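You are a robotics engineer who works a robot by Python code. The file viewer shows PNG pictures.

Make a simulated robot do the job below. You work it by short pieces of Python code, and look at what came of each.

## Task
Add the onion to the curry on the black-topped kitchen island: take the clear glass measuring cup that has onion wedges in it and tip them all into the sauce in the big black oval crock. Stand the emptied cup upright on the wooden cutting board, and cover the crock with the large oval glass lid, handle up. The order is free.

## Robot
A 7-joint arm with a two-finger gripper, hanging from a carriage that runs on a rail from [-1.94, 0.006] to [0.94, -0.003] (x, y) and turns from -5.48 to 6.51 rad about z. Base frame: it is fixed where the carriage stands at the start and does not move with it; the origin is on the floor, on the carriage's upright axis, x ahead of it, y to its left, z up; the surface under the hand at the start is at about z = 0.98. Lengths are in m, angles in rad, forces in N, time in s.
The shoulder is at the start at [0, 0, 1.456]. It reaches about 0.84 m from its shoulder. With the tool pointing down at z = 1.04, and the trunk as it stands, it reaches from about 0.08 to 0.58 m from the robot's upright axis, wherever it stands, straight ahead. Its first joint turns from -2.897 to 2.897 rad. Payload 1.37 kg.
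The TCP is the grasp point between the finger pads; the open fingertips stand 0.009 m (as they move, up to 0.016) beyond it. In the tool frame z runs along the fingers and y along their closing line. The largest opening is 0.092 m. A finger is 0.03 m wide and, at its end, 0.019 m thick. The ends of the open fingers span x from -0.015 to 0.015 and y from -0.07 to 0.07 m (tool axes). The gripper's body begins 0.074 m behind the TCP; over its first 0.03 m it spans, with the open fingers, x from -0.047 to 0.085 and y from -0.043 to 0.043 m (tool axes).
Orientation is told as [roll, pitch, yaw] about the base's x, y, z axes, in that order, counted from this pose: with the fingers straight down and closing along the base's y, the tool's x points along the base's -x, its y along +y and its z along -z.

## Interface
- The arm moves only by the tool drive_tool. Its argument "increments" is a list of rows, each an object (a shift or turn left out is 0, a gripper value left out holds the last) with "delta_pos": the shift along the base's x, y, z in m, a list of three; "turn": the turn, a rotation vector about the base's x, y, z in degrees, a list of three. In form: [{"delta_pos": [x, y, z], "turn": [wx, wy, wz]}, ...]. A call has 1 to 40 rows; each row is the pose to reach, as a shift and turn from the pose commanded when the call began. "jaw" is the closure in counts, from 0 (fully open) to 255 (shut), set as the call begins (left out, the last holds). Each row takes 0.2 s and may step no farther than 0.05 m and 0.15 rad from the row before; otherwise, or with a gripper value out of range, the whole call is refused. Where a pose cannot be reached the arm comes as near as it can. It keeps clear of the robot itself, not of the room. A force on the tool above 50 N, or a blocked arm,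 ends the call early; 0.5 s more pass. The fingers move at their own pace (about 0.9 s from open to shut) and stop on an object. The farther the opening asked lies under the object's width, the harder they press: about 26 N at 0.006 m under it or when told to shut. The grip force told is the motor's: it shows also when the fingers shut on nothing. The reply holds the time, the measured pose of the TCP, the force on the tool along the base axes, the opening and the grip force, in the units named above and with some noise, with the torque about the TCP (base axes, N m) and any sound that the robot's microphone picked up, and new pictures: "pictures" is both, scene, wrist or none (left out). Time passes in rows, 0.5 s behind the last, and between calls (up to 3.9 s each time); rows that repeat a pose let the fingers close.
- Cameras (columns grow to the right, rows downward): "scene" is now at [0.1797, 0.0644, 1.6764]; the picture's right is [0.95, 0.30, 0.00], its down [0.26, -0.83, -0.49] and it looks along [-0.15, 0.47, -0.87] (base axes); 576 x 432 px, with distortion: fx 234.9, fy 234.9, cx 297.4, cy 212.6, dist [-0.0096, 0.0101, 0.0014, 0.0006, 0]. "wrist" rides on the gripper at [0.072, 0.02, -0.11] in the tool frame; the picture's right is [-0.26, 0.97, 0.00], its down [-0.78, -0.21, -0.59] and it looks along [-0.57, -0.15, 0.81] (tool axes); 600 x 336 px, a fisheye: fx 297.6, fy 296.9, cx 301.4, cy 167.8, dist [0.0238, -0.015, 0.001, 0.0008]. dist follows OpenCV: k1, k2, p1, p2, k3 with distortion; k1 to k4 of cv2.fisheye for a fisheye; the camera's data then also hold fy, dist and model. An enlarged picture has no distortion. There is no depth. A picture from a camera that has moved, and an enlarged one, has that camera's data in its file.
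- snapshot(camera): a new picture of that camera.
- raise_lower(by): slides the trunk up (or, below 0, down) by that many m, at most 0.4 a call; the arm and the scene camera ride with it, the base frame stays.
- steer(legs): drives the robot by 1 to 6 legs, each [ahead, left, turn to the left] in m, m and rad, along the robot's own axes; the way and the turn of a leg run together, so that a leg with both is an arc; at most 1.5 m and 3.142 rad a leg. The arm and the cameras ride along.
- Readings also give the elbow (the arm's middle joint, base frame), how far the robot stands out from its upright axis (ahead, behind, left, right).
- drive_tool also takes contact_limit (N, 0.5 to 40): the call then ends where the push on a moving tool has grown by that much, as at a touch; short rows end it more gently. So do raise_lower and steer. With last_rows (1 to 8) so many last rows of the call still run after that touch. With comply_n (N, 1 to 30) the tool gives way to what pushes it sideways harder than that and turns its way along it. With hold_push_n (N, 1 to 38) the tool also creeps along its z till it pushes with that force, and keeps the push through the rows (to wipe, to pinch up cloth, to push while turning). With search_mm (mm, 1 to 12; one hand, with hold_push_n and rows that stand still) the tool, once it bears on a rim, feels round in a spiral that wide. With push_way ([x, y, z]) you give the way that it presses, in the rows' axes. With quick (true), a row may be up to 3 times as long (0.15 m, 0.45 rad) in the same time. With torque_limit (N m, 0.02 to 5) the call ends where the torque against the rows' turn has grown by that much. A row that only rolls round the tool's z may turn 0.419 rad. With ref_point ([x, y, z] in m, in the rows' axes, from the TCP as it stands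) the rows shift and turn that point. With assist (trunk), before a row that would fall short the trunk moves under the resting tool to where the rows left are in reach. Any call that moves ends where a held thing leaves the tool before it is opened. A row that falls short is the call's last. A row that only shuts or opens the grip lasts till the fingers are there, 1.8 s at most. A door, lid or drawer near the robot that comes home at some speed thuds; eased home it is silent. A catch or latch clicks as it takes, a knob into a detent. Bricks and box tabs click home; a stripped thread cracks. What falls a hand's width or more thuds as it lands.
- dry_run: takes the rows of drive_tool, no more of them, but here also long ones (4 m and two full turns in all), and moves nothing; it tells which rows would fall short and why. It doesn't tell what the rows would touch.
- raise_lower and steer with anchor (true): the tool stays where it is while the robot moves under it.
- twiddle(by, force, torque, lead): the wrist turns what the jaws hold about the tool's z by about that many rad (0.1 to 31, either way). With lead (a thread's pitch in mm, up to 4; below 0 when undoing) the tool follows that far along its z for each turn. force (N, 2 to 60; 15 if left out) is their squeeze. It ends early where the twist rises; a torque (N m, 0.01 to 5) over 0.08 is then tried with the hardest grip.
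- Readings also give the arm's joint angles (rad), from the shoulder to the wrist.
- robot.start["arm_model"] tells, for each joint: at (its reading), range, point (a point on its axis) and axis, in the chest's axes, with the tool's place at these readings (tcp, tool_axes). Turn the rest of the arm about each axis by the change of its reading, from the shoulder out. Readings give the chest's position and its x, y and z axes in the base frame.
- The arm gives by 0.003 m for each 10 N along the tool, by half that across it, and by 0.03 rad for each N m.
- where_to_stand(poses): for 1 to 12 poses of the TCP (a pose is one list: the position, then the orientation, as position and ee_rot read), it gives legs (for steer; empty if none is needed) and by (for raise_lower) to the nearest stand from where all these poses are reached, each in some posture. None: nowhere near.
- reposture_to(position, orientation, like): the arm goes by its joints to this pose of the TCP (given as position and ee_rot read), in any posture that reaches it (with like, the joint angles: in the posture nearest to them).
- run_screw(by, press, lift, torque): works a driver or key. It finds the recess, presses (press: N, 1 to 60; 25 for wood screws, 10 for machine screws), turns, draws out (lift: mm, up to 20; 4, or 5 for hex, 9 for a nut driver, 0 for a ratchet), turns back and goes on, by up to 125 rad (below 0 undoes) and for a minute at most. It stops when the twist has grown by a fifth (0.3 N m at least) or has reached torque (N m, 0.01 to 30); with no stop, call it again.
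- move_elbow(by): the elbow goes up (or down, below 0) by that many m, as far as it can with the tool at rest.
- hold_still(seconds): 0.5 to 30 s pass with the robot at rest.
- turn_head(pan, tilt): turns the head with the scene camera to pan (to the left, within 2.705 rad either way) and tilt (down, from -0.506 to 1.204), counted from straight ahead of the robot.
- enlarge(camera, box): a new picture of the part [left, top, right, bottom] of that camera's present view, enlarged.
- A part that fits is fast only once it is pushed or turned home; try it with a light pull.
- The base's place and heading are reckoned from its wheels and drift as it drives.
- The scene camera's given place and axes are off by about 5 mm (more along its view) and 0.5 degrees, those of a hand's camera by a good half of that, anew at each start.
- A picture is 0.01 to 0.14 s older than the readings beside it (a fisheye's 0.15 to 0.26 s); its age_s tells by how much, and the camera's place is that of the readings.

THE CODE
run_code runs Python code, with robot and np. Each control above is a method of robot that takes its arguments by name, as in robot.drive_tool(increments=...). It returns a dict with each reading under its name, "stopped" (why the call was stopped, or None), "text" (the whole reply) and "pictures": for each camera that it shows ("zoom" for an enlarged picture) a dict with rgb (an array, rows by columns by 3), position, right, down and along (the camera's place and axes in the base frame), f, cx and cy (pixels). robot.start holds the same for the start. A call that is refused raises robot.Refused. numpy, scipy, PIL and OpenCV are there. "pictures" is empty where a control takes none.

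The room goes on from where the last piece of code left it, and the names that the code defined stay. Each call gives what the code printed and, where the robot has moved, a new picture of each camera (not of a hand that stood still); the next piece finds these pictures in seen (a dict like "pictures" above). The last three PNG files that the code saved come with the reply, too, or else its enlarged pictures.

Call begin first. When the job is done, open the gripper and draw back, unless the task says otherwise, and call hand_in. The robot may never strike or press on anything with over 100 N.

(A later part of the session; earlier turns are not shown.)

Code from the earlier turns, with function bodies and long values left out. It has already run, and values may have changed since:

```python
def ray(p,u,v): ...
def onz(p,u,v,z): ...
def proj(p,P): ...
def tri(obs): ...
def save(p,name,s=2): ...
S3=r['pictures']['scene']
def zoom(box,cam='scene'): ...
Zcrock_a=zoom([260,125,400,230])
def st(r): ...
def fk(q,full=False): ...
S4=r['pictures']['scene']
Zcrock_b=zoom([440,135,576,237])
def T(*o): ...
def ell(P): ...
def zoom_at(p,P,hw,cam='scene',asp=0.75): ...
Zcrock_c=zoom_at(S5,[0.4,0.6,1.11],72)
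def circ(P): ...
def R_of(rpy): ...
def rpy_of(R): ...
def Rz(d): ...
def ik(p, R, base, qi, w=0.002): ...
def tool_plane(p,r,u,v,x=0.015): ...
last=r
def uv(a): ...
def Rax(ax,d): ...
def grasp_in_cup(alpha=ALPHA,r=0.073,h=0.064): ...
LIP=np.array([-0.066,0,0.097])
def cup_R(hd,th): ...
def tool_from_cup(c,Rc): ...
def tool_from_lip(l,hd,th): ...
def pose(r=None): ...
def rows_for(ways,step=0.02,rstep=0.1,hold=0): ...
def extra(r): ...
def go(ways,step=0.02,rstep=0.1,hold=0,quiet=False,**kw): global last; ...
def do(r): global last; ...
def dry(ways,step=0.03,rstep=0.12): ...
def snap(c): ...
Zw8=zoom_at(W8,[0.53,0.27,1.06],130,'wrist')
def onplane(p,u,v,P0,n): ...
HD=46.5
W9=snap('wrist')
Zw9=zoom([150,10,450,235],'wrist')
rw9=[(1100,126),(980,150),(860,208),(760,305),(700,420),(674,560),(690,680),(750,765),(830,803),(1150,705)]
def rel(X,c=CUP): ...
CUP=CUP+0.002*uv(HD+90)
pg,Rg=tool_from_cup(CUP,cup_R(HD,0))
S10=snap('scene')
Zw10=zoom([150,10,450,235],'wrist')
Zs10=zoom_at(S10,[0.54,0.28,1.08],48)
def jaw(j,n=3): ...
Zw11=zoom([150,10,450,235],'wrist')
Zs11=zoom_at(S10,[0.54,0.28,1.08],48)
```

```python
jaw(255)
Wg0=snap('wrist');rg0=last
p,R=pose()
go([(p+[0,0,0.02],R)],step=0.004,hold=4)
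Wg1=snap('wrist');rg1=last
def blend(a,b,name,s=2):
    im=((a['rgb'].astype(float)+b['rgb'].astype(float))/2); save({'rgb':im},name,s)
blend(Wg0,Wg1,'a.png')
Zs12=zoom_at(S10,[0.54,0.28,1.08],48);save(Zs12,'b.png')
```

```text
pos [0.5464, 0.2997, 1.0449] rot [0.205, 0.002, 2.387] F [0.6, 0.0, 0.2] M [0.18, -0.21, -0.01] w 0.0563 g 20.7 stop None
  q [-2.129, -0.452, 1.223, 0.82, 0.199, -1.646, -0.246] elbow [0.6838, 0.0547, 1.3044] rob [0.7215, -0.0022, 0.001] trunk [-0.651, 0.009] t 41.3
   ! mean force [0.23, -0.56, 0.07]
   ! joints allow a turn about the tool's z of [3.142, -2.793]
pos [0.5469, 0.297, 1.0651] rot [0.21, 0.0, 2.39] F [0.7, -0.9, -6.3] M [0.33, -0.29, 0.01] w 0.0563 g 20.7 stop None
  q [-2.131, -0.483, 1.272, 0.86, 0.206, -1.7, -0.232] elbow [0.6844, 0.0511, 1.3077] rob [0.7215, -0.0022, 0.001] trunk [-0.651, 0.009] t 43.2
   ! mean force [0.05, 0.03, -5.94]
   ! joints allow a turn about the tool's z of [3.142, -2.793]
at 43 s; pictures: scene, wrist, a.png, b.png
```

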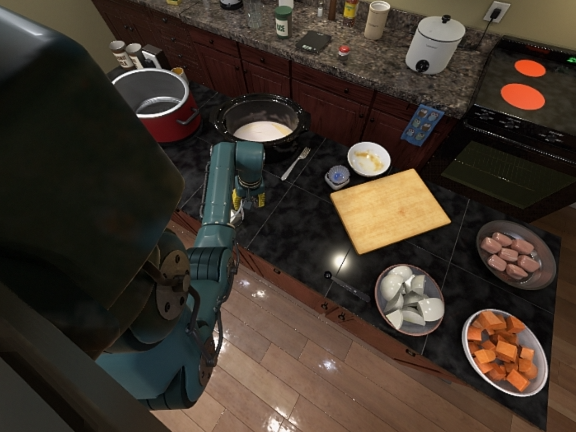

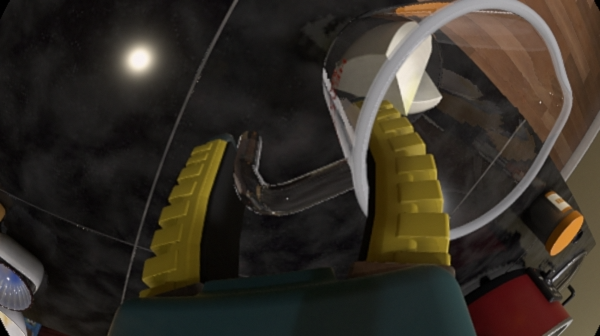

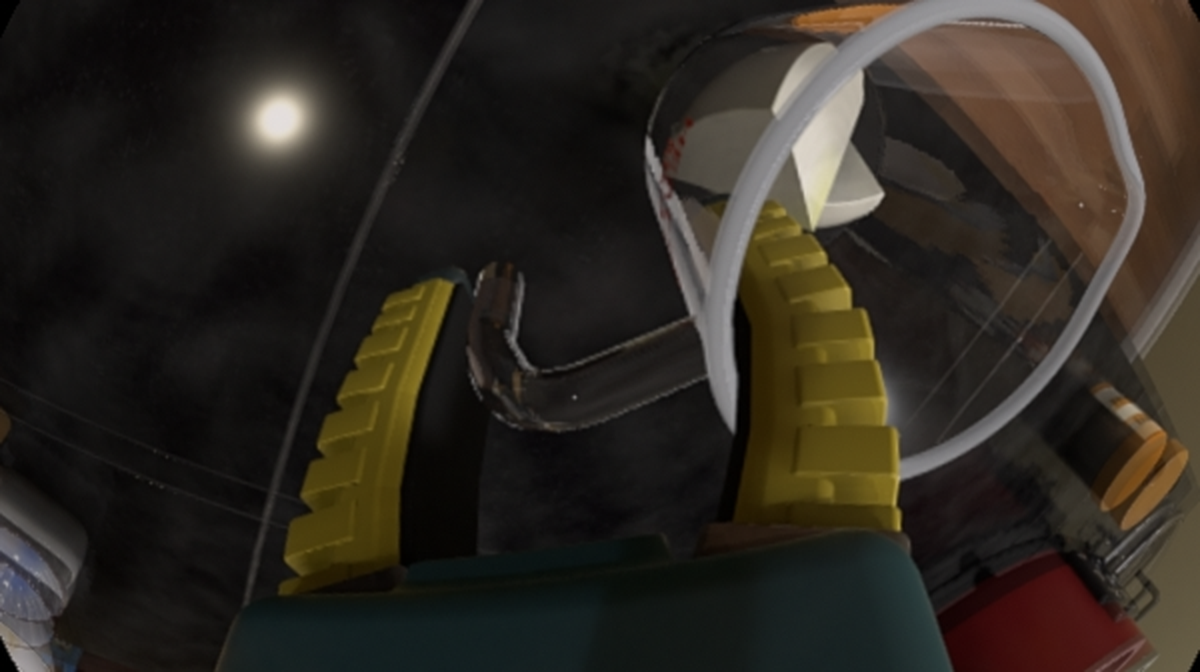

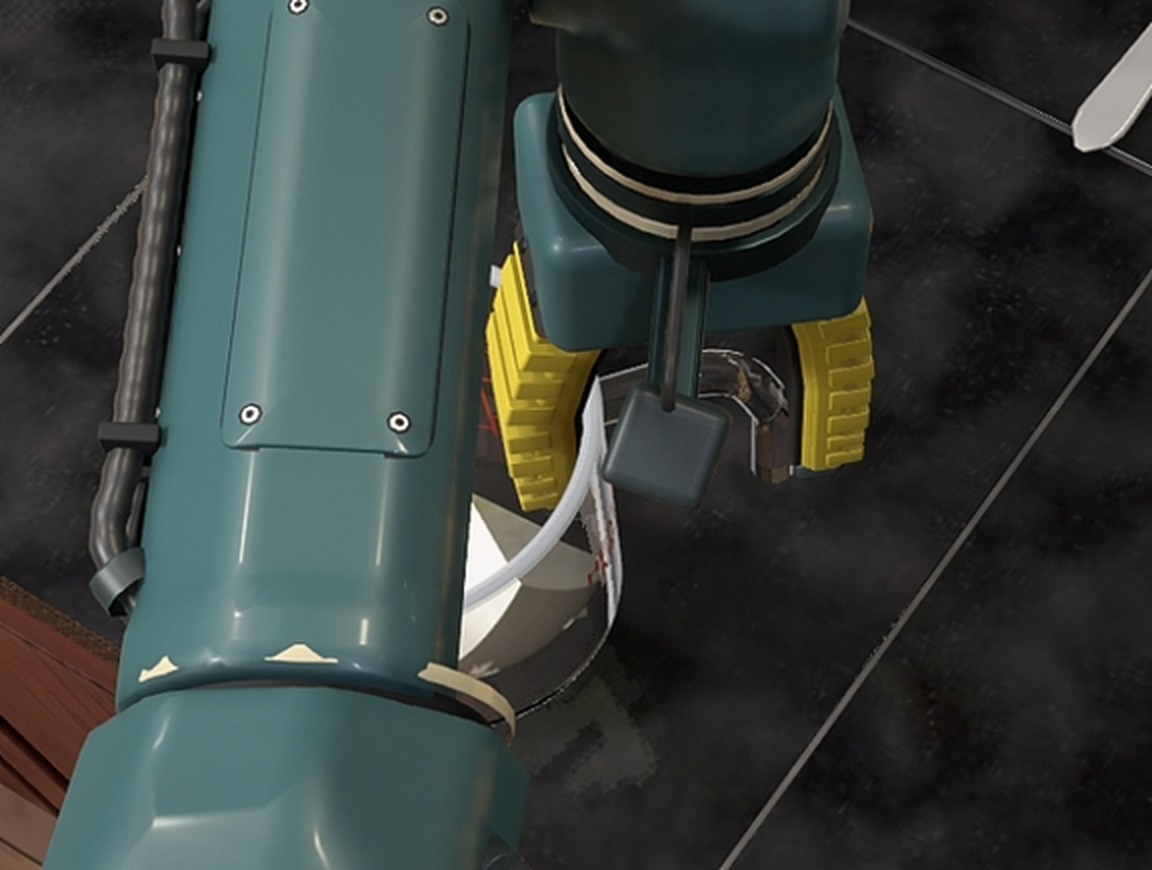

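```python
gp,gR=grasp_in_cup(11.8,0.074,0.065)
oc=[(640,166),(500,180),(380,228),(270,302),(205,385),(186,470),(205,570),(300,665),(400,705),(520,718),(680,700),(820,640),(920,555),(970,450),(970,360),(920,260),(780,185)]
ic=[(640,229),(520,244),(400,288),(300,362),(258,455),(275,550),(340,618),(430,650),(530,658),(650,642),(780,592),(860,520),(895,420),(865,305),(780,247)]
for z in (1.115,1.125): print(z,ell([onz(Zcrock_c,u/2,v/2,z) for u,v in oc]),ell([onz(Zcrock_c,u/2,v/2,z) for u,v in ic]))
for n,a,b,c in [('earL1',(195,712),(335,645),(205,645)),('earL2',(88,560),(175,490),(140,485)),('earR1',(828,195),(830,192),(928,225)),('earR2',(948,295),(998,312),(1012,345))]:
    print(n,T((Zcrock_a,*a),(Zcrock_b,*b),(Zcrock_c,*c)))
print('cooker',[onz(S4,u,v,1.14) for u,v in [(334,212),(446,219),(390,248),(383,175)]], tri([(S4,384,262),(S3,186,284)]))
CR=np.array([0.397,0.60]);CA=24
def crock_clear(P):
    d=(P[:,:2]-CR)@Rz(CA)[:2,:2]; s=np.hypot(d[:,0]/0.195,d[:,1]/0.15)
    out=np.maximum(s-1,0)*0.15; inn=np.maximum(1-np.hypot(d[:,0]/0.145,d[:,1]/0.108),0)*0.108
    h=np.maximum(out,inn); return np.min(np.hypot(h,np.maximum(P[:,2]-1.13,0)))
ang=np.radians(np.arange(0,360,15))
CUPPTS=np.vstack([np.c_[(0.046+0.013*h/0.097)*np.cos(ang),(0.046+0.013*h/0.097)*np.sin(ang),np.full(len(ang),h)] for h in (0,0.03,0.06,0.099)]+[[LIP]])
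HAND=np.array([[x,y,z] for x in (-0.05,0,0.05,0.09) for y in (-0.055,0,0.055) for z in np.arange(-0.074,-0.15,-0.02)]+[[0.05*np.cos(a),0.05*np.sin(a),z] for a in ang for z in np.arange(-0.14,-0.28,-0.02)])
POUR=[(0,(0.43,0.22,1.19)),(20,(0.41,0.27,1.22)),(40,(0.39,0.40,1.215)),(55,(0.39,0.52,1.20)),(70,(0.395,0.59,1.175)),(80,(0.40,0.605,1.16)),(90,(0.40,0.61,1.145)),(100,(0.402,0.615,1.13)),(110,(0.402,0.615,1.125)),(120,(0.402,0.615,1.135)),(130,(0.402,0.615,1.16)),(140,(0.402,0.615,1.19))]
q=np.array([-1.7,-0.2,1.4,0.6,0,-1.5,-1.2])
for th,l in POUR:
    p,R=tool_from_lip(l,72,th);Rc=cup_R(72,th);c=np.array(l)-Rc@LIP
    q,e1,e2=ik(p,R,(0.5,0,0,1.535),q)
    print(th,p.round(3),'cup',round(crock_clear(c+CUPPTS@Rc.T),3),'hand',round(crock_clear(p+HAND@R.T),3),q.round(2),round(e1,3))
```

```text
1.115 [  0.4013   0.6089   0.1452   0.1793 117.9739] [  0.4002   0.6032   0.1118   0.1469 115.787 ]
1.125 [  0.4006   0.6005   0.143    0.1765 117.9739] [  0.3995   0.5949   0.11     0.1446 115.787 ]
earL1 (array([0.2447, 0.4856, 1.118 ]), [0.0017, 0.0007, 0.0015])
earL2 (array([0.2123, 0.5623, 1.1198]), [0.0004, 0.0024, 0.0021])
earR1 (array([0.5563, 0.7115, 1.1292]), [0.002, 0.0014, 0.0007])
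earR2 (array([0.585 , 0.6391, 1.1309]), [0.0019, 0.0008, 0.0011])
cooker [array([-0.2345,  0.4714,  1.14  ]), array([0.1103, 0.4411, 1.14  ]), array([-0.0857,  0.3462,  1.14  ]), array([-0.0467,  0.624 ,  1.14  ])] (array([-0.0639,  0.3507,  1.0173]), [0.0001, 0.0001])
0 [0.473 0.353 1.158] cup 0.116 hand 0.092 [-1.75 -0.39  1.56  0.59  0.1  -1.94 -1.04] 0.0
20 [0.454 0.406 1.238] cup 0.058 hand 0.184 [-1.88 -0.43  1.66  0.73 -0.09 -1.85 -0.98] 0.0
40 [0.429 0.522 1.28 ] cup 0.024 hand 0.19 [-1.94 -0.04  1.42  0.57 -0.3  -1.56 -0.94] 0.0
55 [0.423 0.621 1.296] cup 0.077 hand 0.183 [-1.94  0.3   1.11  0.42 -0.47 -1.23 -0.87] 0.0
70 [0.419 0.664 1.296] cup 0.041 hand 0.159 [-1.94  0.35  0.91  0.43 -0.73 -0.94 -0.68] 0.0
80 [0.417 0.658 1.292] cup 0.036 hand 0.14 [-1.95  0.25  0.84  0.54 -0.96 -0.81 -0.49] 0.0
90 [0.41  0.64  1.285] cup 0.037 hand 0.117 [-1.96  0.17  0.72  0.68 -1.26 -0.73 -0.23] 0.0
100 [0.404 0.622 1.273] cup 0.038 hand 0.091 [-1.94  0.14  0.55  0.78 -1.64 -0.69  0.12] 0.0
110 [0.396 0.598 1.268] cup 0.05 hand 0.063 [-1.93  0.13  0.43  0.83 -1.99 -0.74  0.43] 0.0
120 [0.389 0.575 1.272] cup 0.071 hand 0.041 [-1.92  0.14  0.35  0.84 -2.26 -0.86  0.66] 0.0
130 [0.382 0.553 1.288] cup 0.083 hand 0.033 [-1.91  0.15  0.31  0.84 -2.44 -0.99  0.79] 0.0
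140 [0.375 0.533 1.305] cup 0.101 hand 0.028 [-1.9   0.18  0.27  0.82 -2.6  -1.14  0.89] 0.0
at 43 s; pictures: none, as the robot has not moved
```

```python
p,R=pose()
w=[(p+[0,0,0.085],R),tool_from_lip((0.66,0.215,1.18),72,0)]
dry(w)
go(w,step=0.012,rstep=0.05,hold=2)
do(robot.steer(legs=[[-0.22,0,0]]))
do(robot.turn_head(pan=1.9,tilt=1.0))
```

```text
every row is in reach
pos [0.703, 0.3484, 1.1483] rot [0.206, -0.005, 2.819] F [0.3, -0.3, -6.3] M [0.39, -0.13, -0.02] w 0.0561 g 20.7 stop None
  q [-1.723, -0.349, 1.326, 0.829, 0.108, -1.984, -1.061] elbow [0.7034, 0.0925, 1.3361] rob [0.7215, -0.0022, 0.001] trunk [-0.651, 0.009] t 48.2
   ! mean force [0.16, 0.21, -5.37]
   ! joints allow a turn about the tool's z of [4.014, -1.92]
pos [0.4785, 0.3495, 1.1525] rot [0.206, -0.005, 2.821] F [-0.5, 0.2, -4.7] M [0.4, -0.13, -0.01] w 0.0561 g 20.6 stop None
  q [-1.721, -0.347, 1.33, 0.829, 0.108, -1.991, -1.061] elbow [0.481, 0.0913, 1.3387] rob [0.4945, -0.001, -0.002] trunk [-0.662, -0.002] t 50.1
pos [0.478, 0.348, 1.1515] rot [0.206, -0.005, 2.821] F [0.0, -0.8, -6.0] M [0.4, -0.12, 0.02] w 0.0561 g 20.4 stop None
  q [-1.721, -0.347, 1.33, 0.829, 0.108, -1.991, -1.059] elbow [0.4819, 0.0933, 1.341] rob [0.494, -0.0026, 0.0] trunk [-0.662, -0.002] t 51.2
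at 51 s; pictures: scene, wrist
```

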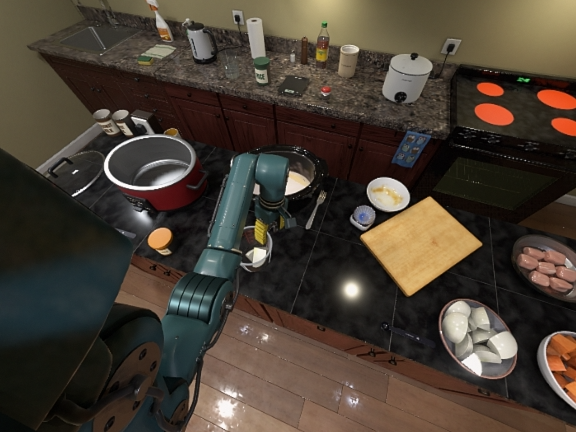

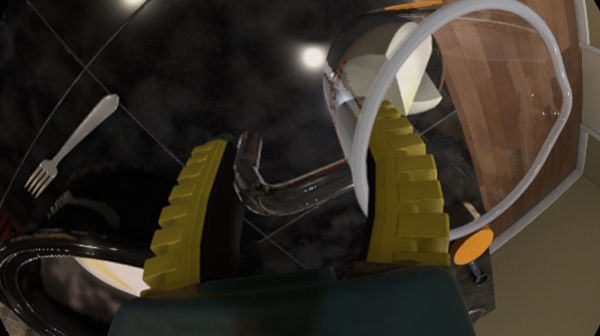

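```python
POUR=[(10,(0.42,0.24,1.205)),(20,(0.41,0.28,1.22)),(30,(0.40,0.33,1.23)),(40,(0.39,0.40,1.235)),(48,(0.39,0.47,1.22)),(55,(0.39,0.54,1.205)),(62,(0.392,0.58,1.19)),(70,(0.395,0.60,1.175)),(80,(0.40,0.61,1.155)),(90,(0.40,0.615,1.135)),(100,(0.402,0.615,1.12)),(110,(0.402,0.615,1.118)),(120,(0.402,0.615,1.13)),(130,(0.402,0.615,1.16)),(140,(0.402,0.615,1.19))]
WP={th:tool_from_lip(l,72,th) for th,l in POUR}
for th,l in POUR:
    p,R=WP[th];Rc=cup_R(72,th);c=np.array(l)-Rc@LIP
    print(th,'cup',round(crock_clear(c+CUPPTS@Rc.T),3),'hand',round(crock_clear(p+HAND@R.T),3))
d=dry(list(WP.values()),step=0.05,rstep=0.15)
if 'every row is in reach' in d['text']:
    go([WP[t] for t in (10,20,30,40,48,55)],step=0.015,rstep=0.06,hold=2)
    blend(Wg1,snap('wrist'),'a.png')
```

```text
10 cup 0.088 hand 0.14
20 cup 0.05 hand 0.183
30 cup 0.042 hand 0.199
40 cup 0.044 hand 0.21
48 cup 0.061 hand 0.2
55 cup 0.078 hand 0.188
62 cup 0.049 hand 0.175
70 cup 0.036 hand 0.16
80 cup 0.03 hand 0.136
90 cup 0.026 hand 0.108
100 cup 0.029 hand 0.081
110 cup 0.044 hand 0.056
120 cup 0.067 hand 0.036
130 cup 0.083 hand 0.033
140 cup 0.101 hand 0.028
every row is in reach
pos [0.4244, 0.6414, 1.299] rot [-0.752, -0.002, 2.827] F [-0.3, -0.2, -5.7] M [0.13, -0.03, -0.03] w 0.0561 g 25.3 stop None
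  q [-1.902, 0.426, 0.915, 0.478, -0.456, -1.215, -0.895] elbow [0.424, 0.2112, 1.4015] rob [0.494, -0.0026, 0.0] trunk [-0.662, -0.002] t 57.9
   ! mean force [0.04, 0.12, -5.74]
   ! joints allow a turn about the tool's z of [3.84, -2.094]
at 58 s; pictures: scene, wrist, a.png
```

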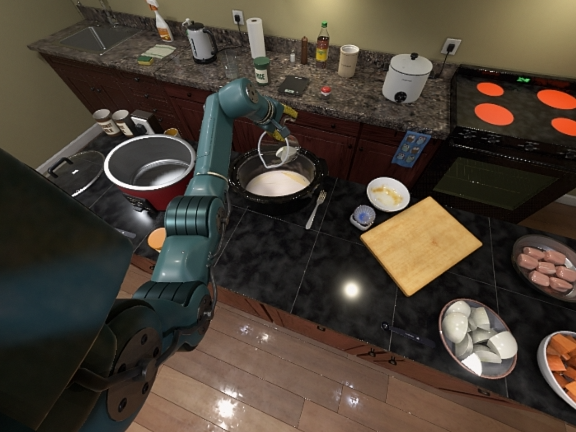

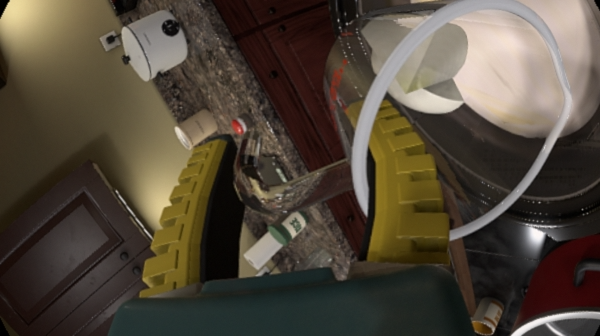

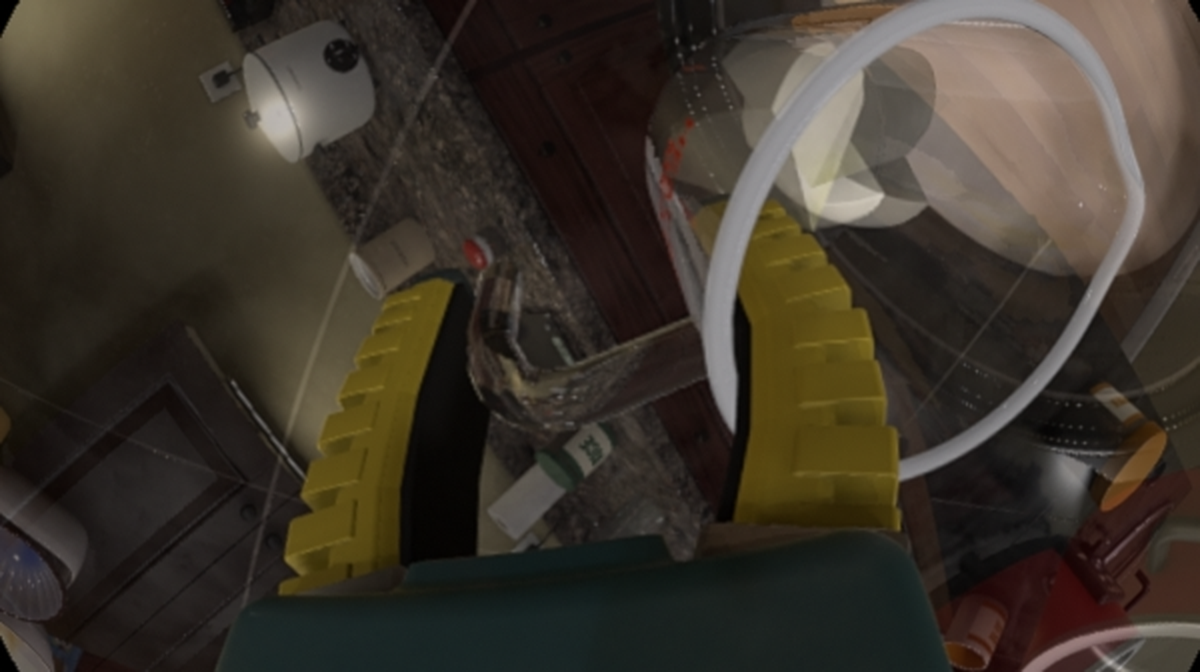

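```python
go([WP[t] for t in (62,70,80,90)],step=0.01,rstep=0.04,hold=3)
S=snap('scene');Zp=zoom_at(S,[0.4,0.6,1.15],64);save(Zp,'a.png')
```

```text
pos [0.4079, 0.6449, 1.2767] rot [-1.368, 0.0, 2.828] F [0.1, -0.1, -6.4] M [-0.12, 0.07, -0.01] w 0.0561 g 25.5 stop None
  q [-1.936, 0.241, 0.553, 0.742, -1.295, -0.698, -0.192] elbow [0.4318, 0.1595, 1.3083] rob [0.494, -0.0026, 0.0] trunk [-0.662, -0.002] t 62.5
   ! mean force [0.02, -0.05, -5.81]
   ! joints allow a turn about the tool's z of [3.316, -3.142]
at 62 s; pictures: scene, wrist, a.png
```

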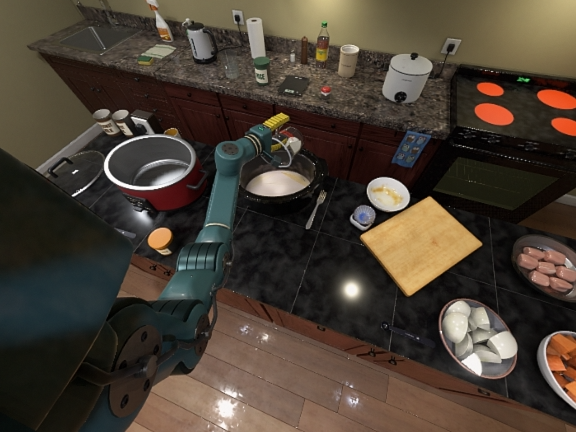

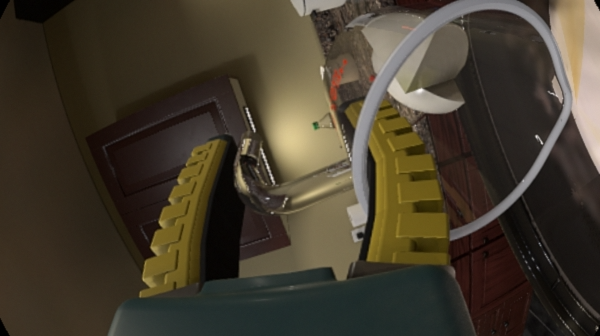

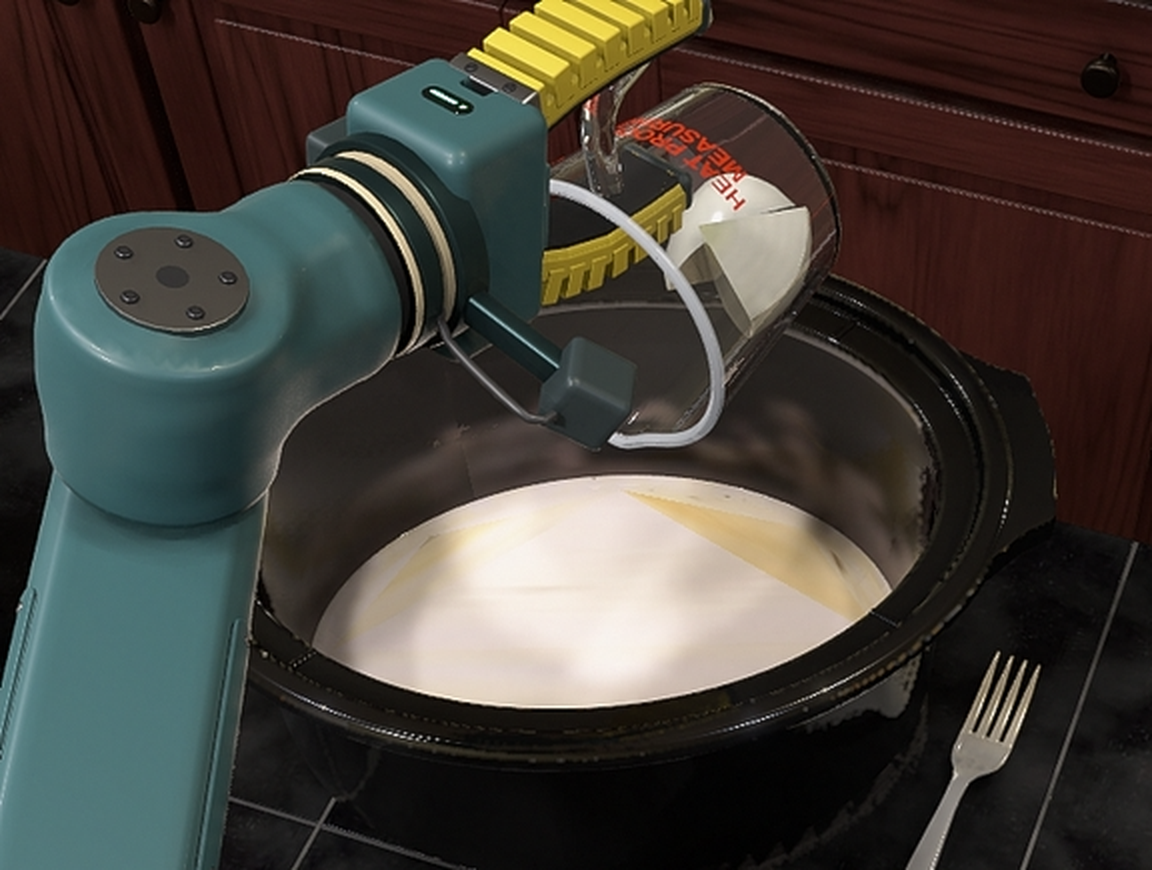

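```python
def arm_clear(q,base):
    p,R,P,A=fk(q,True); off=np.array([base[0],base[1],base[3]]); P=P+off
    e=P[4]+A[4]*((P[5]-P[4])@A[4])
    pts=np.array([P[4]+(e-P[4])*s for s in np.linspace(0,1,8)]+[e-(P[5]-e)*0.3,(e+P[5])/2,P[5]])
    return crock_clear(pts)-0.05, e, P[5]
base=(0.494,-0.003,0,last['chest position'][2])
for dy,dz in ((0,0),(0,0.015),(-0.015,0.015)):
    q=np.array(last['joint angles']);print(dy,dz)
    for th,l in POUR[9:]:
        p,R=tool_from_lip(np.array(l)+[0,dy,dz],72,th);q,e1,e2=ik(p,R,base,q);c,e,wr=arm_clear(q,base)
        print(th,round(c,3),e.round(3),wr.round(3),q.round(2))
```

```text
0 0
90 0.066 [0.328 0.43  1.262] [0.342 0.438 1.32 ] [-1.94  0.25  0.55  0.74 -1.29 -0.69 -0.19]
100 0.023 [0.345 0.405 1.211] [0.335 0.41  1.27 ] [-1.92  0.21  0.4   0.83 -1.69 -0.67  0.17]
110 0.011 [0.358 0.387 1.176] [0.328 0.388 1.229] [-1.91  0.2   0.29  0.87 -2.04 -0.74  0.49]
120 0.015 [0.365 0.375 1.154] [0.323 0.373 1.198] [-1.9   0.2   0.23  0.88 -2.29 -0.86  0.7 ]
130 0.018 [0.369 0.371 1.146] [0.321 0.366 1.182] [-1.89  0.2   0.2   0.88 -2.47 -0.99  0.82]
140 0.016 [0.374 0.373 1.138] [0.321 0.366 1.167] [-1.88  0.24  0.16  0.85 -2.61 -1.15  0.92]
0 0.015
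90 0.082 [0.325 0.431 1.278] [0.342 0.438 1.335] [-1.94  0.23  0.59  0.75 -1.25 -0.71 -0.25]
100 0.035 [0.341 0.406 1.225] [0.335 0.41  1.285] [-1.93  0.19  0.44  0.85 -1.63 -0.67  0.1 ]
110 0.017 [0.354 0.388 1.189] [0.328 0.388 1.244] [-1.91  0.18  0.33  0.9  -1.99 -0.72  0.43]
120 0.017 [0.363 0.376 1.167] [0.323 0.373 1.213] [-1.9   0.17  0.27  0.91 -2.26 -0.83  0.65]
130 0.019 [0.368 0.372 1.159] [0.321 0.366 1.197] [-1.9   0.17  0.24  0.93 -2.44 -0.95  0.78]
140 0.016 [0.373 0.374 1.151] [0.321 0.366 1.182] [-1.88  0.2   0.2   0.91 -2.6  -1.1   0.88]
-0.015 0.015
90 0.084 [0.323 0.417 1.279] [0.342 0.423 1.335] [-1.96  0.16  0.63  0.8  -1.23 -0.73 -0.28]
100 0.041 [0.339 0.392 1.225] [0.335 0.395 1.285] [-1.95  0.12  0.48  0.9  -1.61 -0.69  0.07]
110 0.027 [0.353 0.373 1.188] [0.328 0.373 1.244] [-1.93  0.11  0.37  0.95 -1.96 -0.73  0.4 ]
120 0.029 [0.362 0.362 1.166] [0.323 0.358 1.213] [-1.92  0.11  0.3   0.96 -2.24 -0.84  0.63]
130 0.032 [0.367 0.358 1.159] [0.321 0.351 1.197] [-1.91  0.11  0.27  0.98 -2.42 -0.95  0.76]
140 0.029 [0.372 0.36  1.151] [0.321 0.351 1.182] [-1.89  0.13  0.23  0.96 -2.59 -1.09  0.86]
at 62 s; pictures: none, as the robot has not moved
```

```python
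for th,l in POUR[10:]:
    WP[th]=tool_from_lip(np.array(l)+[0,-0.018,0.012],72,th)
go([WP[t] for t in (100,110)],step=0.006,rstep=0.025,hold=4)
Zp=zoom_at(S,[0.38,0.56,1.13],72);save(Zp,'a.png')
```

```text
pos [0.3977, 0.5818, 1.2717] rot [-1.71, 0.004, 2.831] F [0.5, -0.8, -5.1] M [-0.23, 0.08, 0.0] w 0.0561 g 25.7 stop None
  q [-1.922, 0.11, 0.337, 0.976, -1.962, -0.723, 0.391] elbow [0.4519, 0.1066, 1.2638] rob [0.494, -0.0026, 0.0] trunk [-0.662, -0.002] t 66.1
   ! mean force [-0.08, 0.01, -5.23]
   ! joints allow a turn about the tool's z of [2.618, -3.665]
   ! heard thud, thud
at 66 s; pictures: scene, wrist, a.png
```

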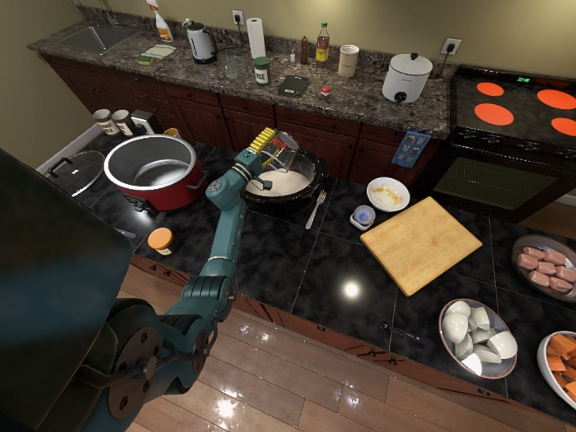

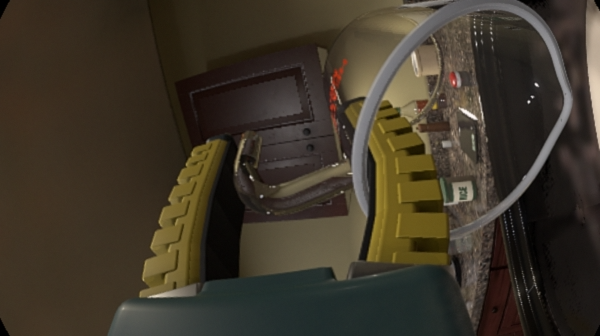

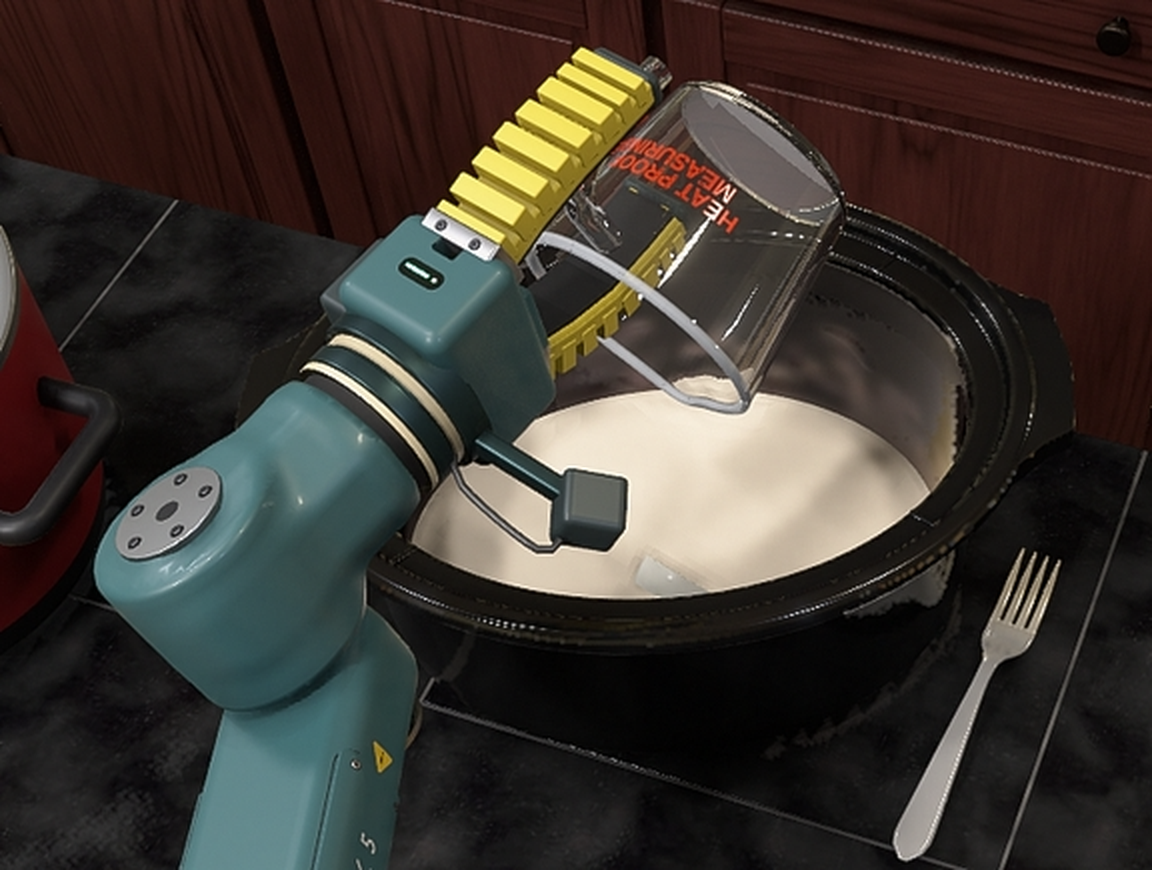

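```python
go([WP[t] for t in (100,90,80,70,62,55,48,40)],step=0.015,rstep=0.06,hold=2)
Wk=snap('wrist');save(Wk,'a.png')
Zp=zoom_at(S,[0.38,0.56,1.10],72);save(Zp,'b.png')
```

```text
pos [0.4287, 0.5224, 1.3008] rot [-0.499, -0.001, 2.822] F [-0.2, 1.1, -5.0] M [0.18, -0.05, 0.0] w 0.0561 g 25.6 stop None
  q [-1.929, 0.01, 1.311, 0.705, -0.307, -1.625, -0.969] elbow [0.4382, 0.1494, 1.3816] rob [0.494, -0.0026, 0.0] trunk [-0.662, -0.002] t 72.5
   ! mean force [-0.03, 0.21, -5.21]
   ! joints allow a turn about the tool's z of [4.014, -2.094]
at 72 s; pictures: scene, wrist, a.png, b.png
```

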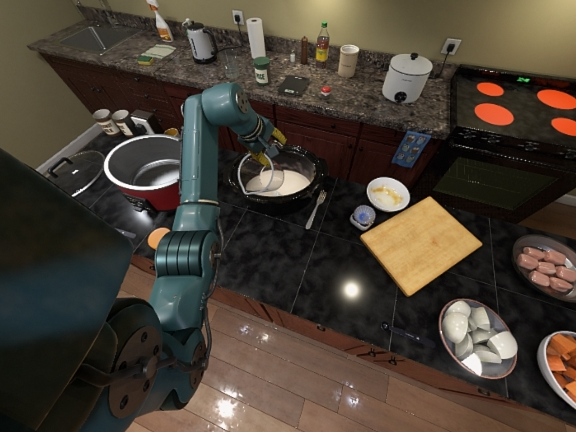

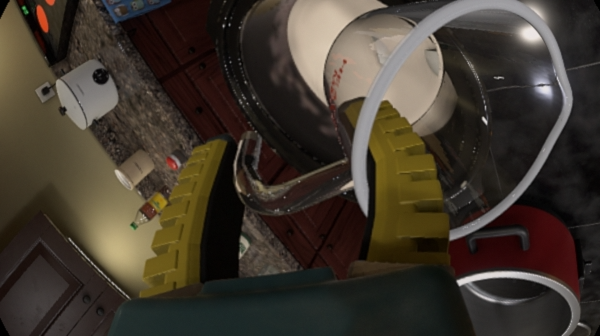

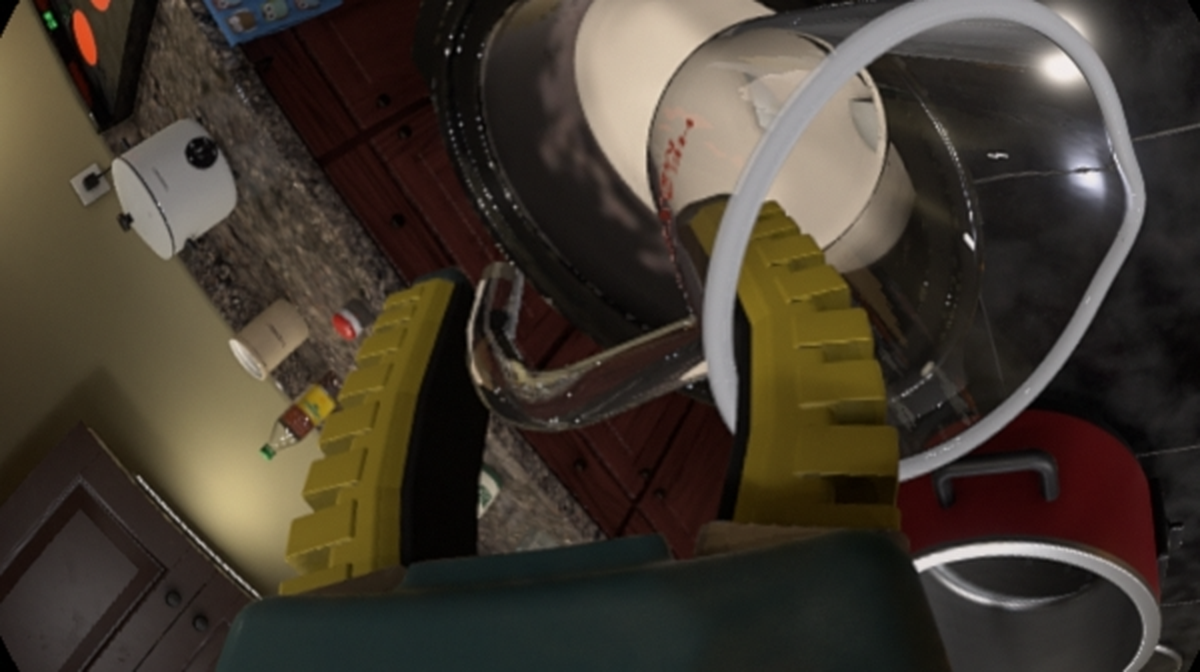

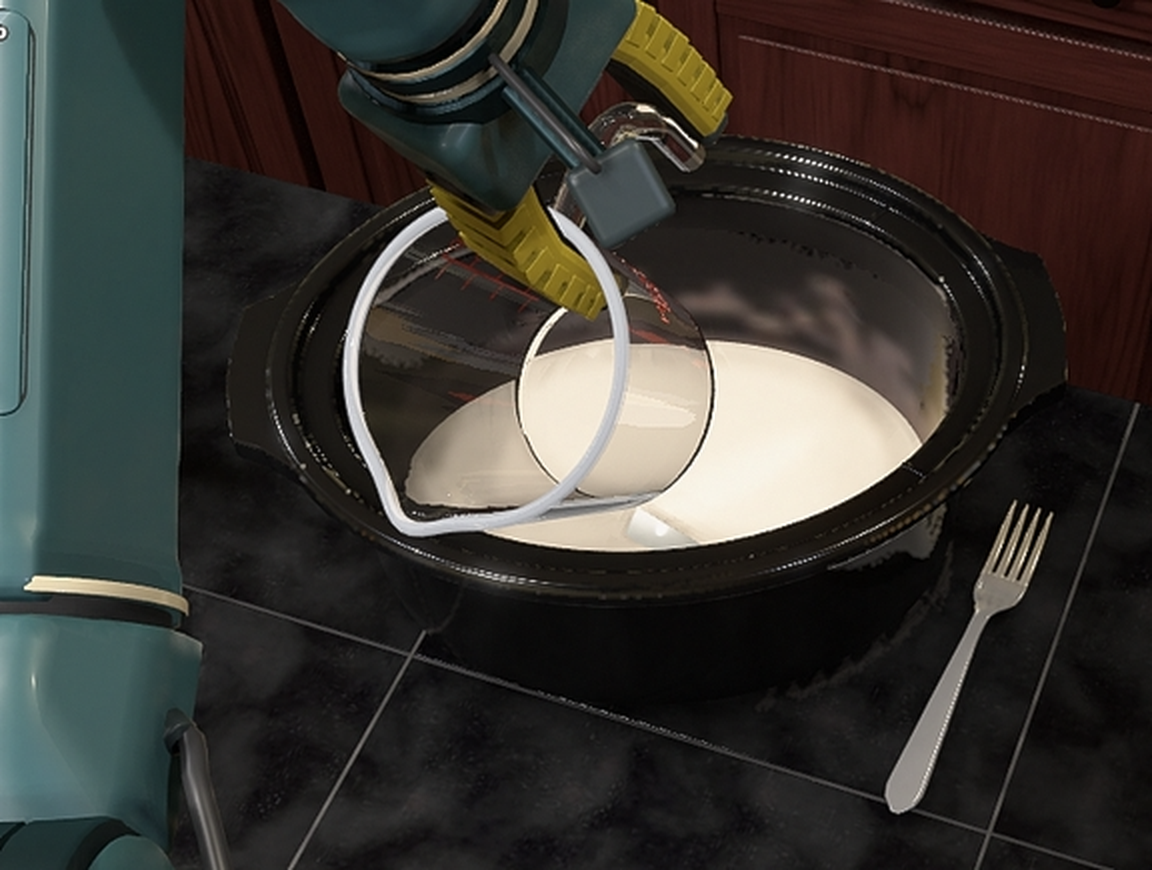

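```python
go([WP[30],WP[20],WP[10],tool_from_lip((0.435,0.215,1.18),72,0)],step=0.015,rstep=0.06,hold=1)
do(robot.steer(legs=[[0.40,0,0]]))
do(robot.turn_head(pan=1.65,tilt=1.0))
Sb=snap('scene')
Zb=zoom_at(Sb,[0.97,0.55,1.0],90);save(Zb,'a.png')
PL=np.array([0.945,0.505,1.0])
w=[tool_from_cup(np.array([0.91,0.37,1.085]),cup_R(35,0)),tool_from_cup(PL+[0,0,0.05],cup_R(-5,0)),tool_from_cup(PL+[0,0,-0.015],cup_R(-5,0))]
dry(w)
```

```text
pos [0.4788, 0.3459, 1.1488] rot [0.206, 0.002, 2.833] F [0.2, 0.5, -5.0] M [0.36, -0.14, -0.01] w 0.0561 g 24.6 stop None
  q [-1.723, -0.384, 1.44, 0.702, 0.098, -1.941, -1.08] elbow [0.4787, 0.0928, 1.3522] rob [0.494, -0.0026, 0.0] trunk [-0.662, -0.002] t 76.5
   ! joints allow a turn about the tool's z of [4.014, -1.92]
pos [0.8915, 0.3471, 1.1487] rot [0.206, 0.002, 2.831] F [0.1, -0.4, -5.8] M [0.35, -0.12, 0.01] w 0.0561 g 25.0 stop None
  q [-1.723, -0.384, 1.44, 0.702, 0.098, -1.941, -1.08] elbow [0.8934, 0.0902, 1.3515] rob [0.9077, -0.0052, 0.002] trunk [-0.662, -0.002] t 79.2
pos [0.8928, 0.3471, 1.1482] rot [0.206, 0.002, 2.831] F [0.0, -0.1, -5.6] M [0.36, -0.12, 0.03] w 0.0561 g 24.8 stop None
  q [-1.723, -0.384, 1.44, 0.702, 0.098, -1.941, -1.08] elbow [0.8921, 0.0909, 1.3521] rob [0.9041, -0.0005, 0.005] trunk [-0.662, -0.002] t 80.3
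every row is in reach
at 80 s; pictures: scene, wrist, a.png
```

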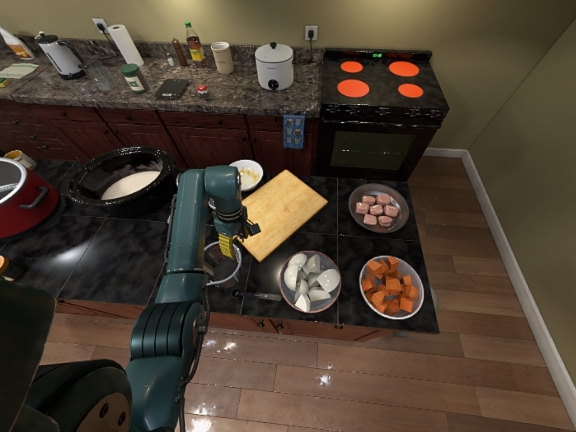

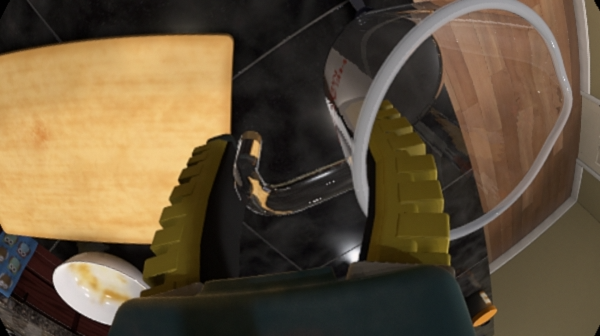

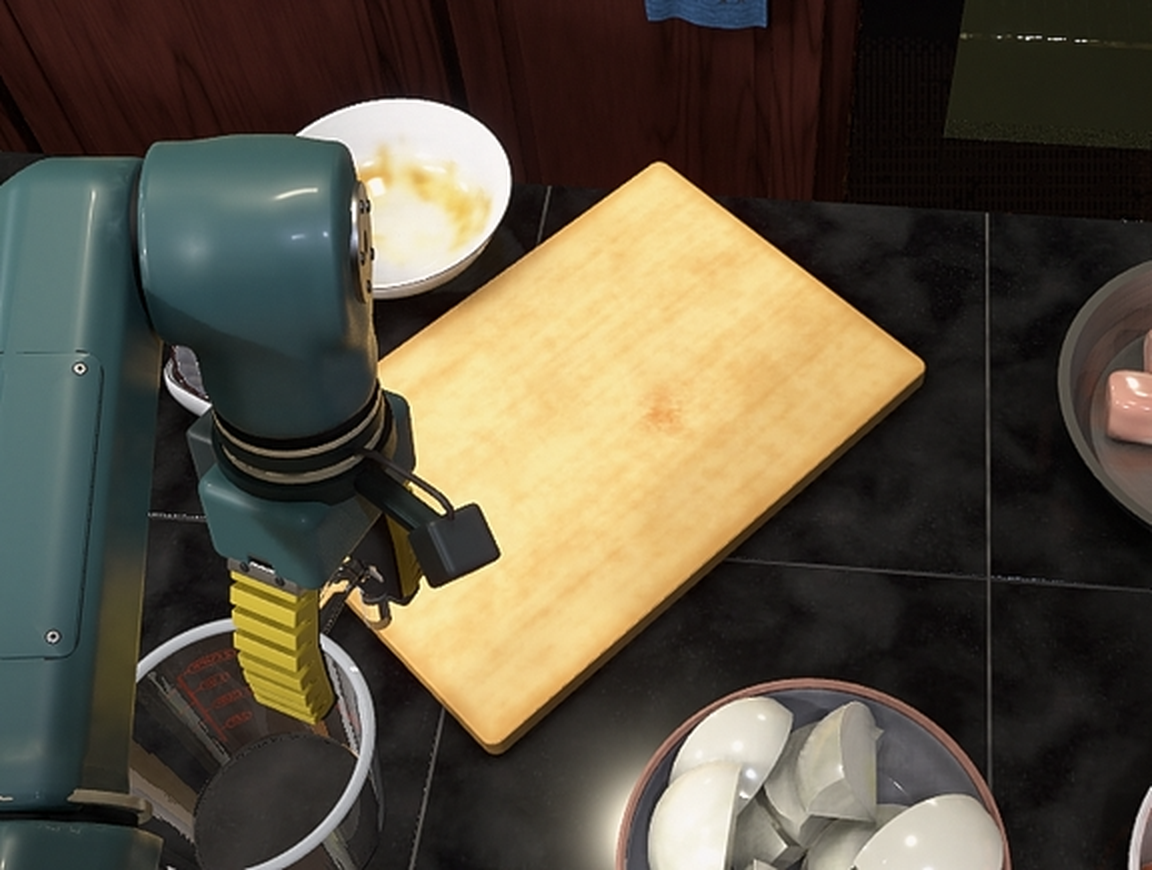

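```python
print([onz(Zb,u/2,v/2,1.0) for u,v in [(660,160),(927,365),(494,748)]])
go(w[:2],step=0.015,rstep=0.06,hold=3)
Zb2=zoom_at(Sb,[0.97,0.52,1.05],70);save(Zb2,'a.png')
```

```text
[array([0.9941, 0.7829, 1.    ]), array([1.1797, 0.6236, 1.    ]), array([0.9502, 0.352 , 1.    ])]
pos [1.0165, 0.4975, 1.1164] rot [0.203, 0.001, 1.485] F [-0.3, -0.1, -4.2] M [-0.03, -0.34, -0.01] w 0.0561 g 24.6 stop None
  q [-1.379, 0.449, 0.827, 0.262, 0.204, -1.56, -0.108] elbow [0.9483, 0.2187, 1.3906] rob [0.9041, -0.0005, 0.005] trunk [-0.662, -0.002] t 86.7
   ! mean force [-0.06, 0.06, -5.02]
   ! joints allow a turn about the tool's z of [3.142, -2.793]
at 87 s; pictures: scene, wrist, a.png
```

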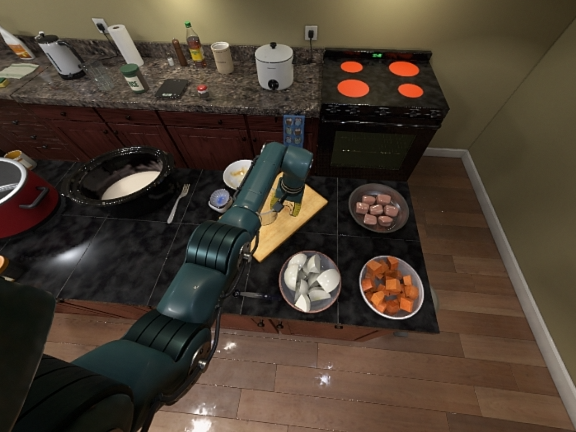

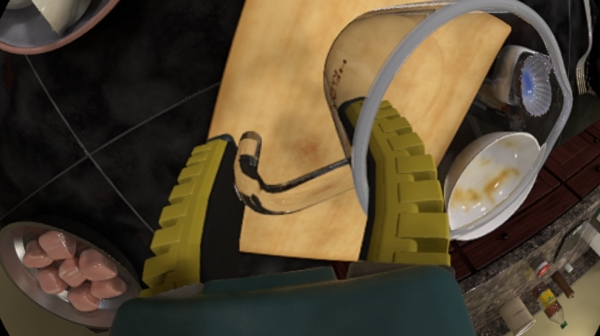

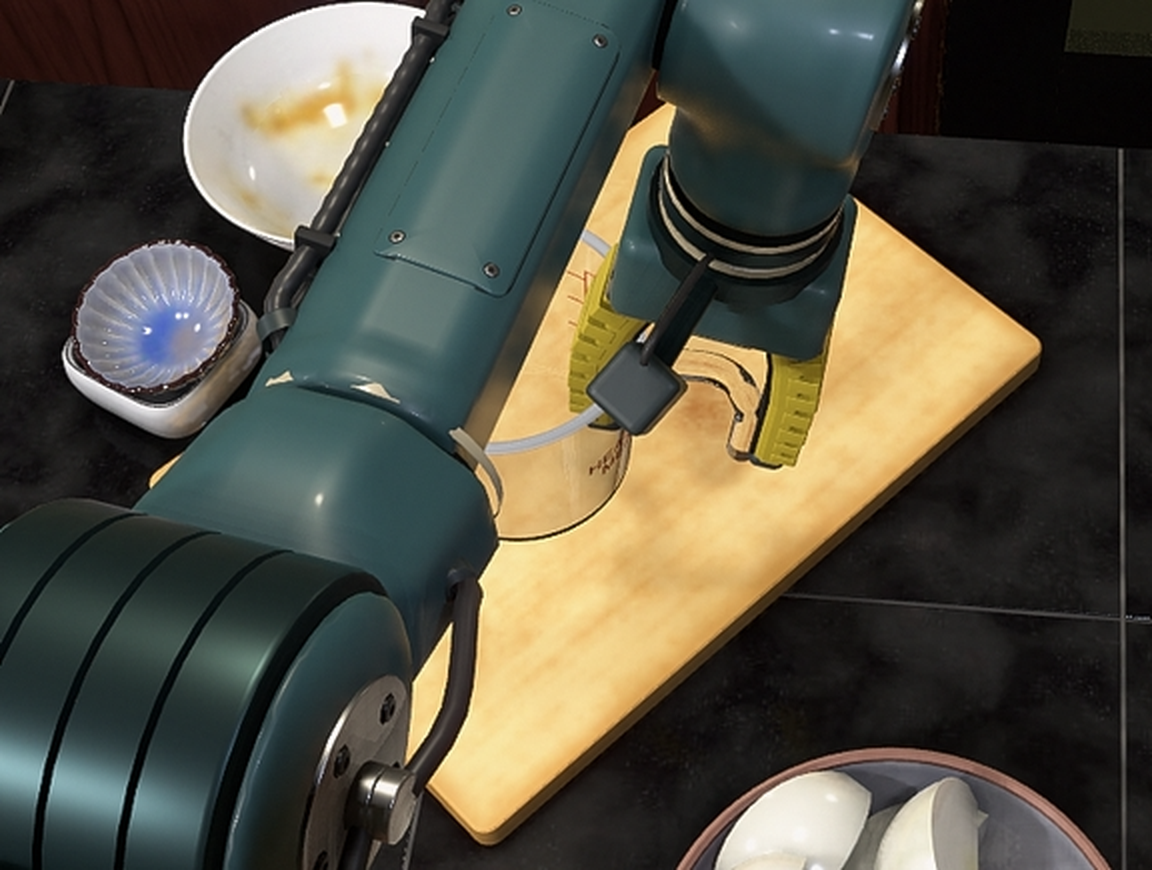

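```python
pp,Rp=tool_from_cup(PL,cup_R(-5,0))
go([(pp+[0,0,0.015],Rp)],step=0.005,contact_limit=3,hold=1)
if last['stopped'] is None:
    go([(pp+[0,0,-0.012],Rp)],step=0.0012,contact_limit=3)
do(robot.hold_still(seconds=0.8))
```

```text
pos [1.0208, 0.4999, 1.0799] rot [0.203, -0.001, 1.485] F [0.2, 0.1, -5.2] M [-0.02, -0.38, 0.0] w 0.0561 g 25.4 stop None
  q [-1.374, 0.517, 0.693, 0.248, 0.204, -1.48, -0.131] elbow [0.9516, 0.2256, 1.3782] rob [0.9041, -0.0005, 0.005] trunk [-0.662, -0.002] t 88.8
   ! joints allow a turn about the tool's z of [3.142, -2.793]
pos [1.0177, 0.4983, 1.0629] rot [0.211, 0.003, 1.486] F [0.1, -0.4, -4.7] M [-0.05, -0.33, -0.05] w 0.0561 g 25.2 stop stopped in row 17: the force on the tool changed by as much as was asked; the commanded pose now lies on the row's line, as far along as the tool got
  q [-1.374, 0.541, 0.634, 0.253, 0.211, -1.456, -0.136] elbow [0.9528, 0.2315, 1.369] rob [0.9041, -0.0005, 0.005] trunk [-0.649, 0.011] t 92.6
   ! joints allow a turn about the tool's z of [3.142, -2.793]
   ! stopped in row 17 the force on the tool changed by as much as was asked; the commanded pose now lies on the row's line, as far along as the tool got
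pos [1.0173, 0.499, 1.0609] rot [0.211, 0.002, 1.486] F [0.0, 0.1, -4.7] M [-0.02, -0.36, 0.01] w 0.0561 g 25.3 stop None
  q [-1.375, 0.539, 0.635, 0.253, 0.211, -1.456, -0.134] elbow [0.9512, 0.2337, 1.3679] rob [0.9041, -0.0005, 0.005] trunk [-0.649, 0.011] t 93.4
   ! mean force [0.32, 0.05, -4.86]
at 93 s; pictures: scene, wrist
```

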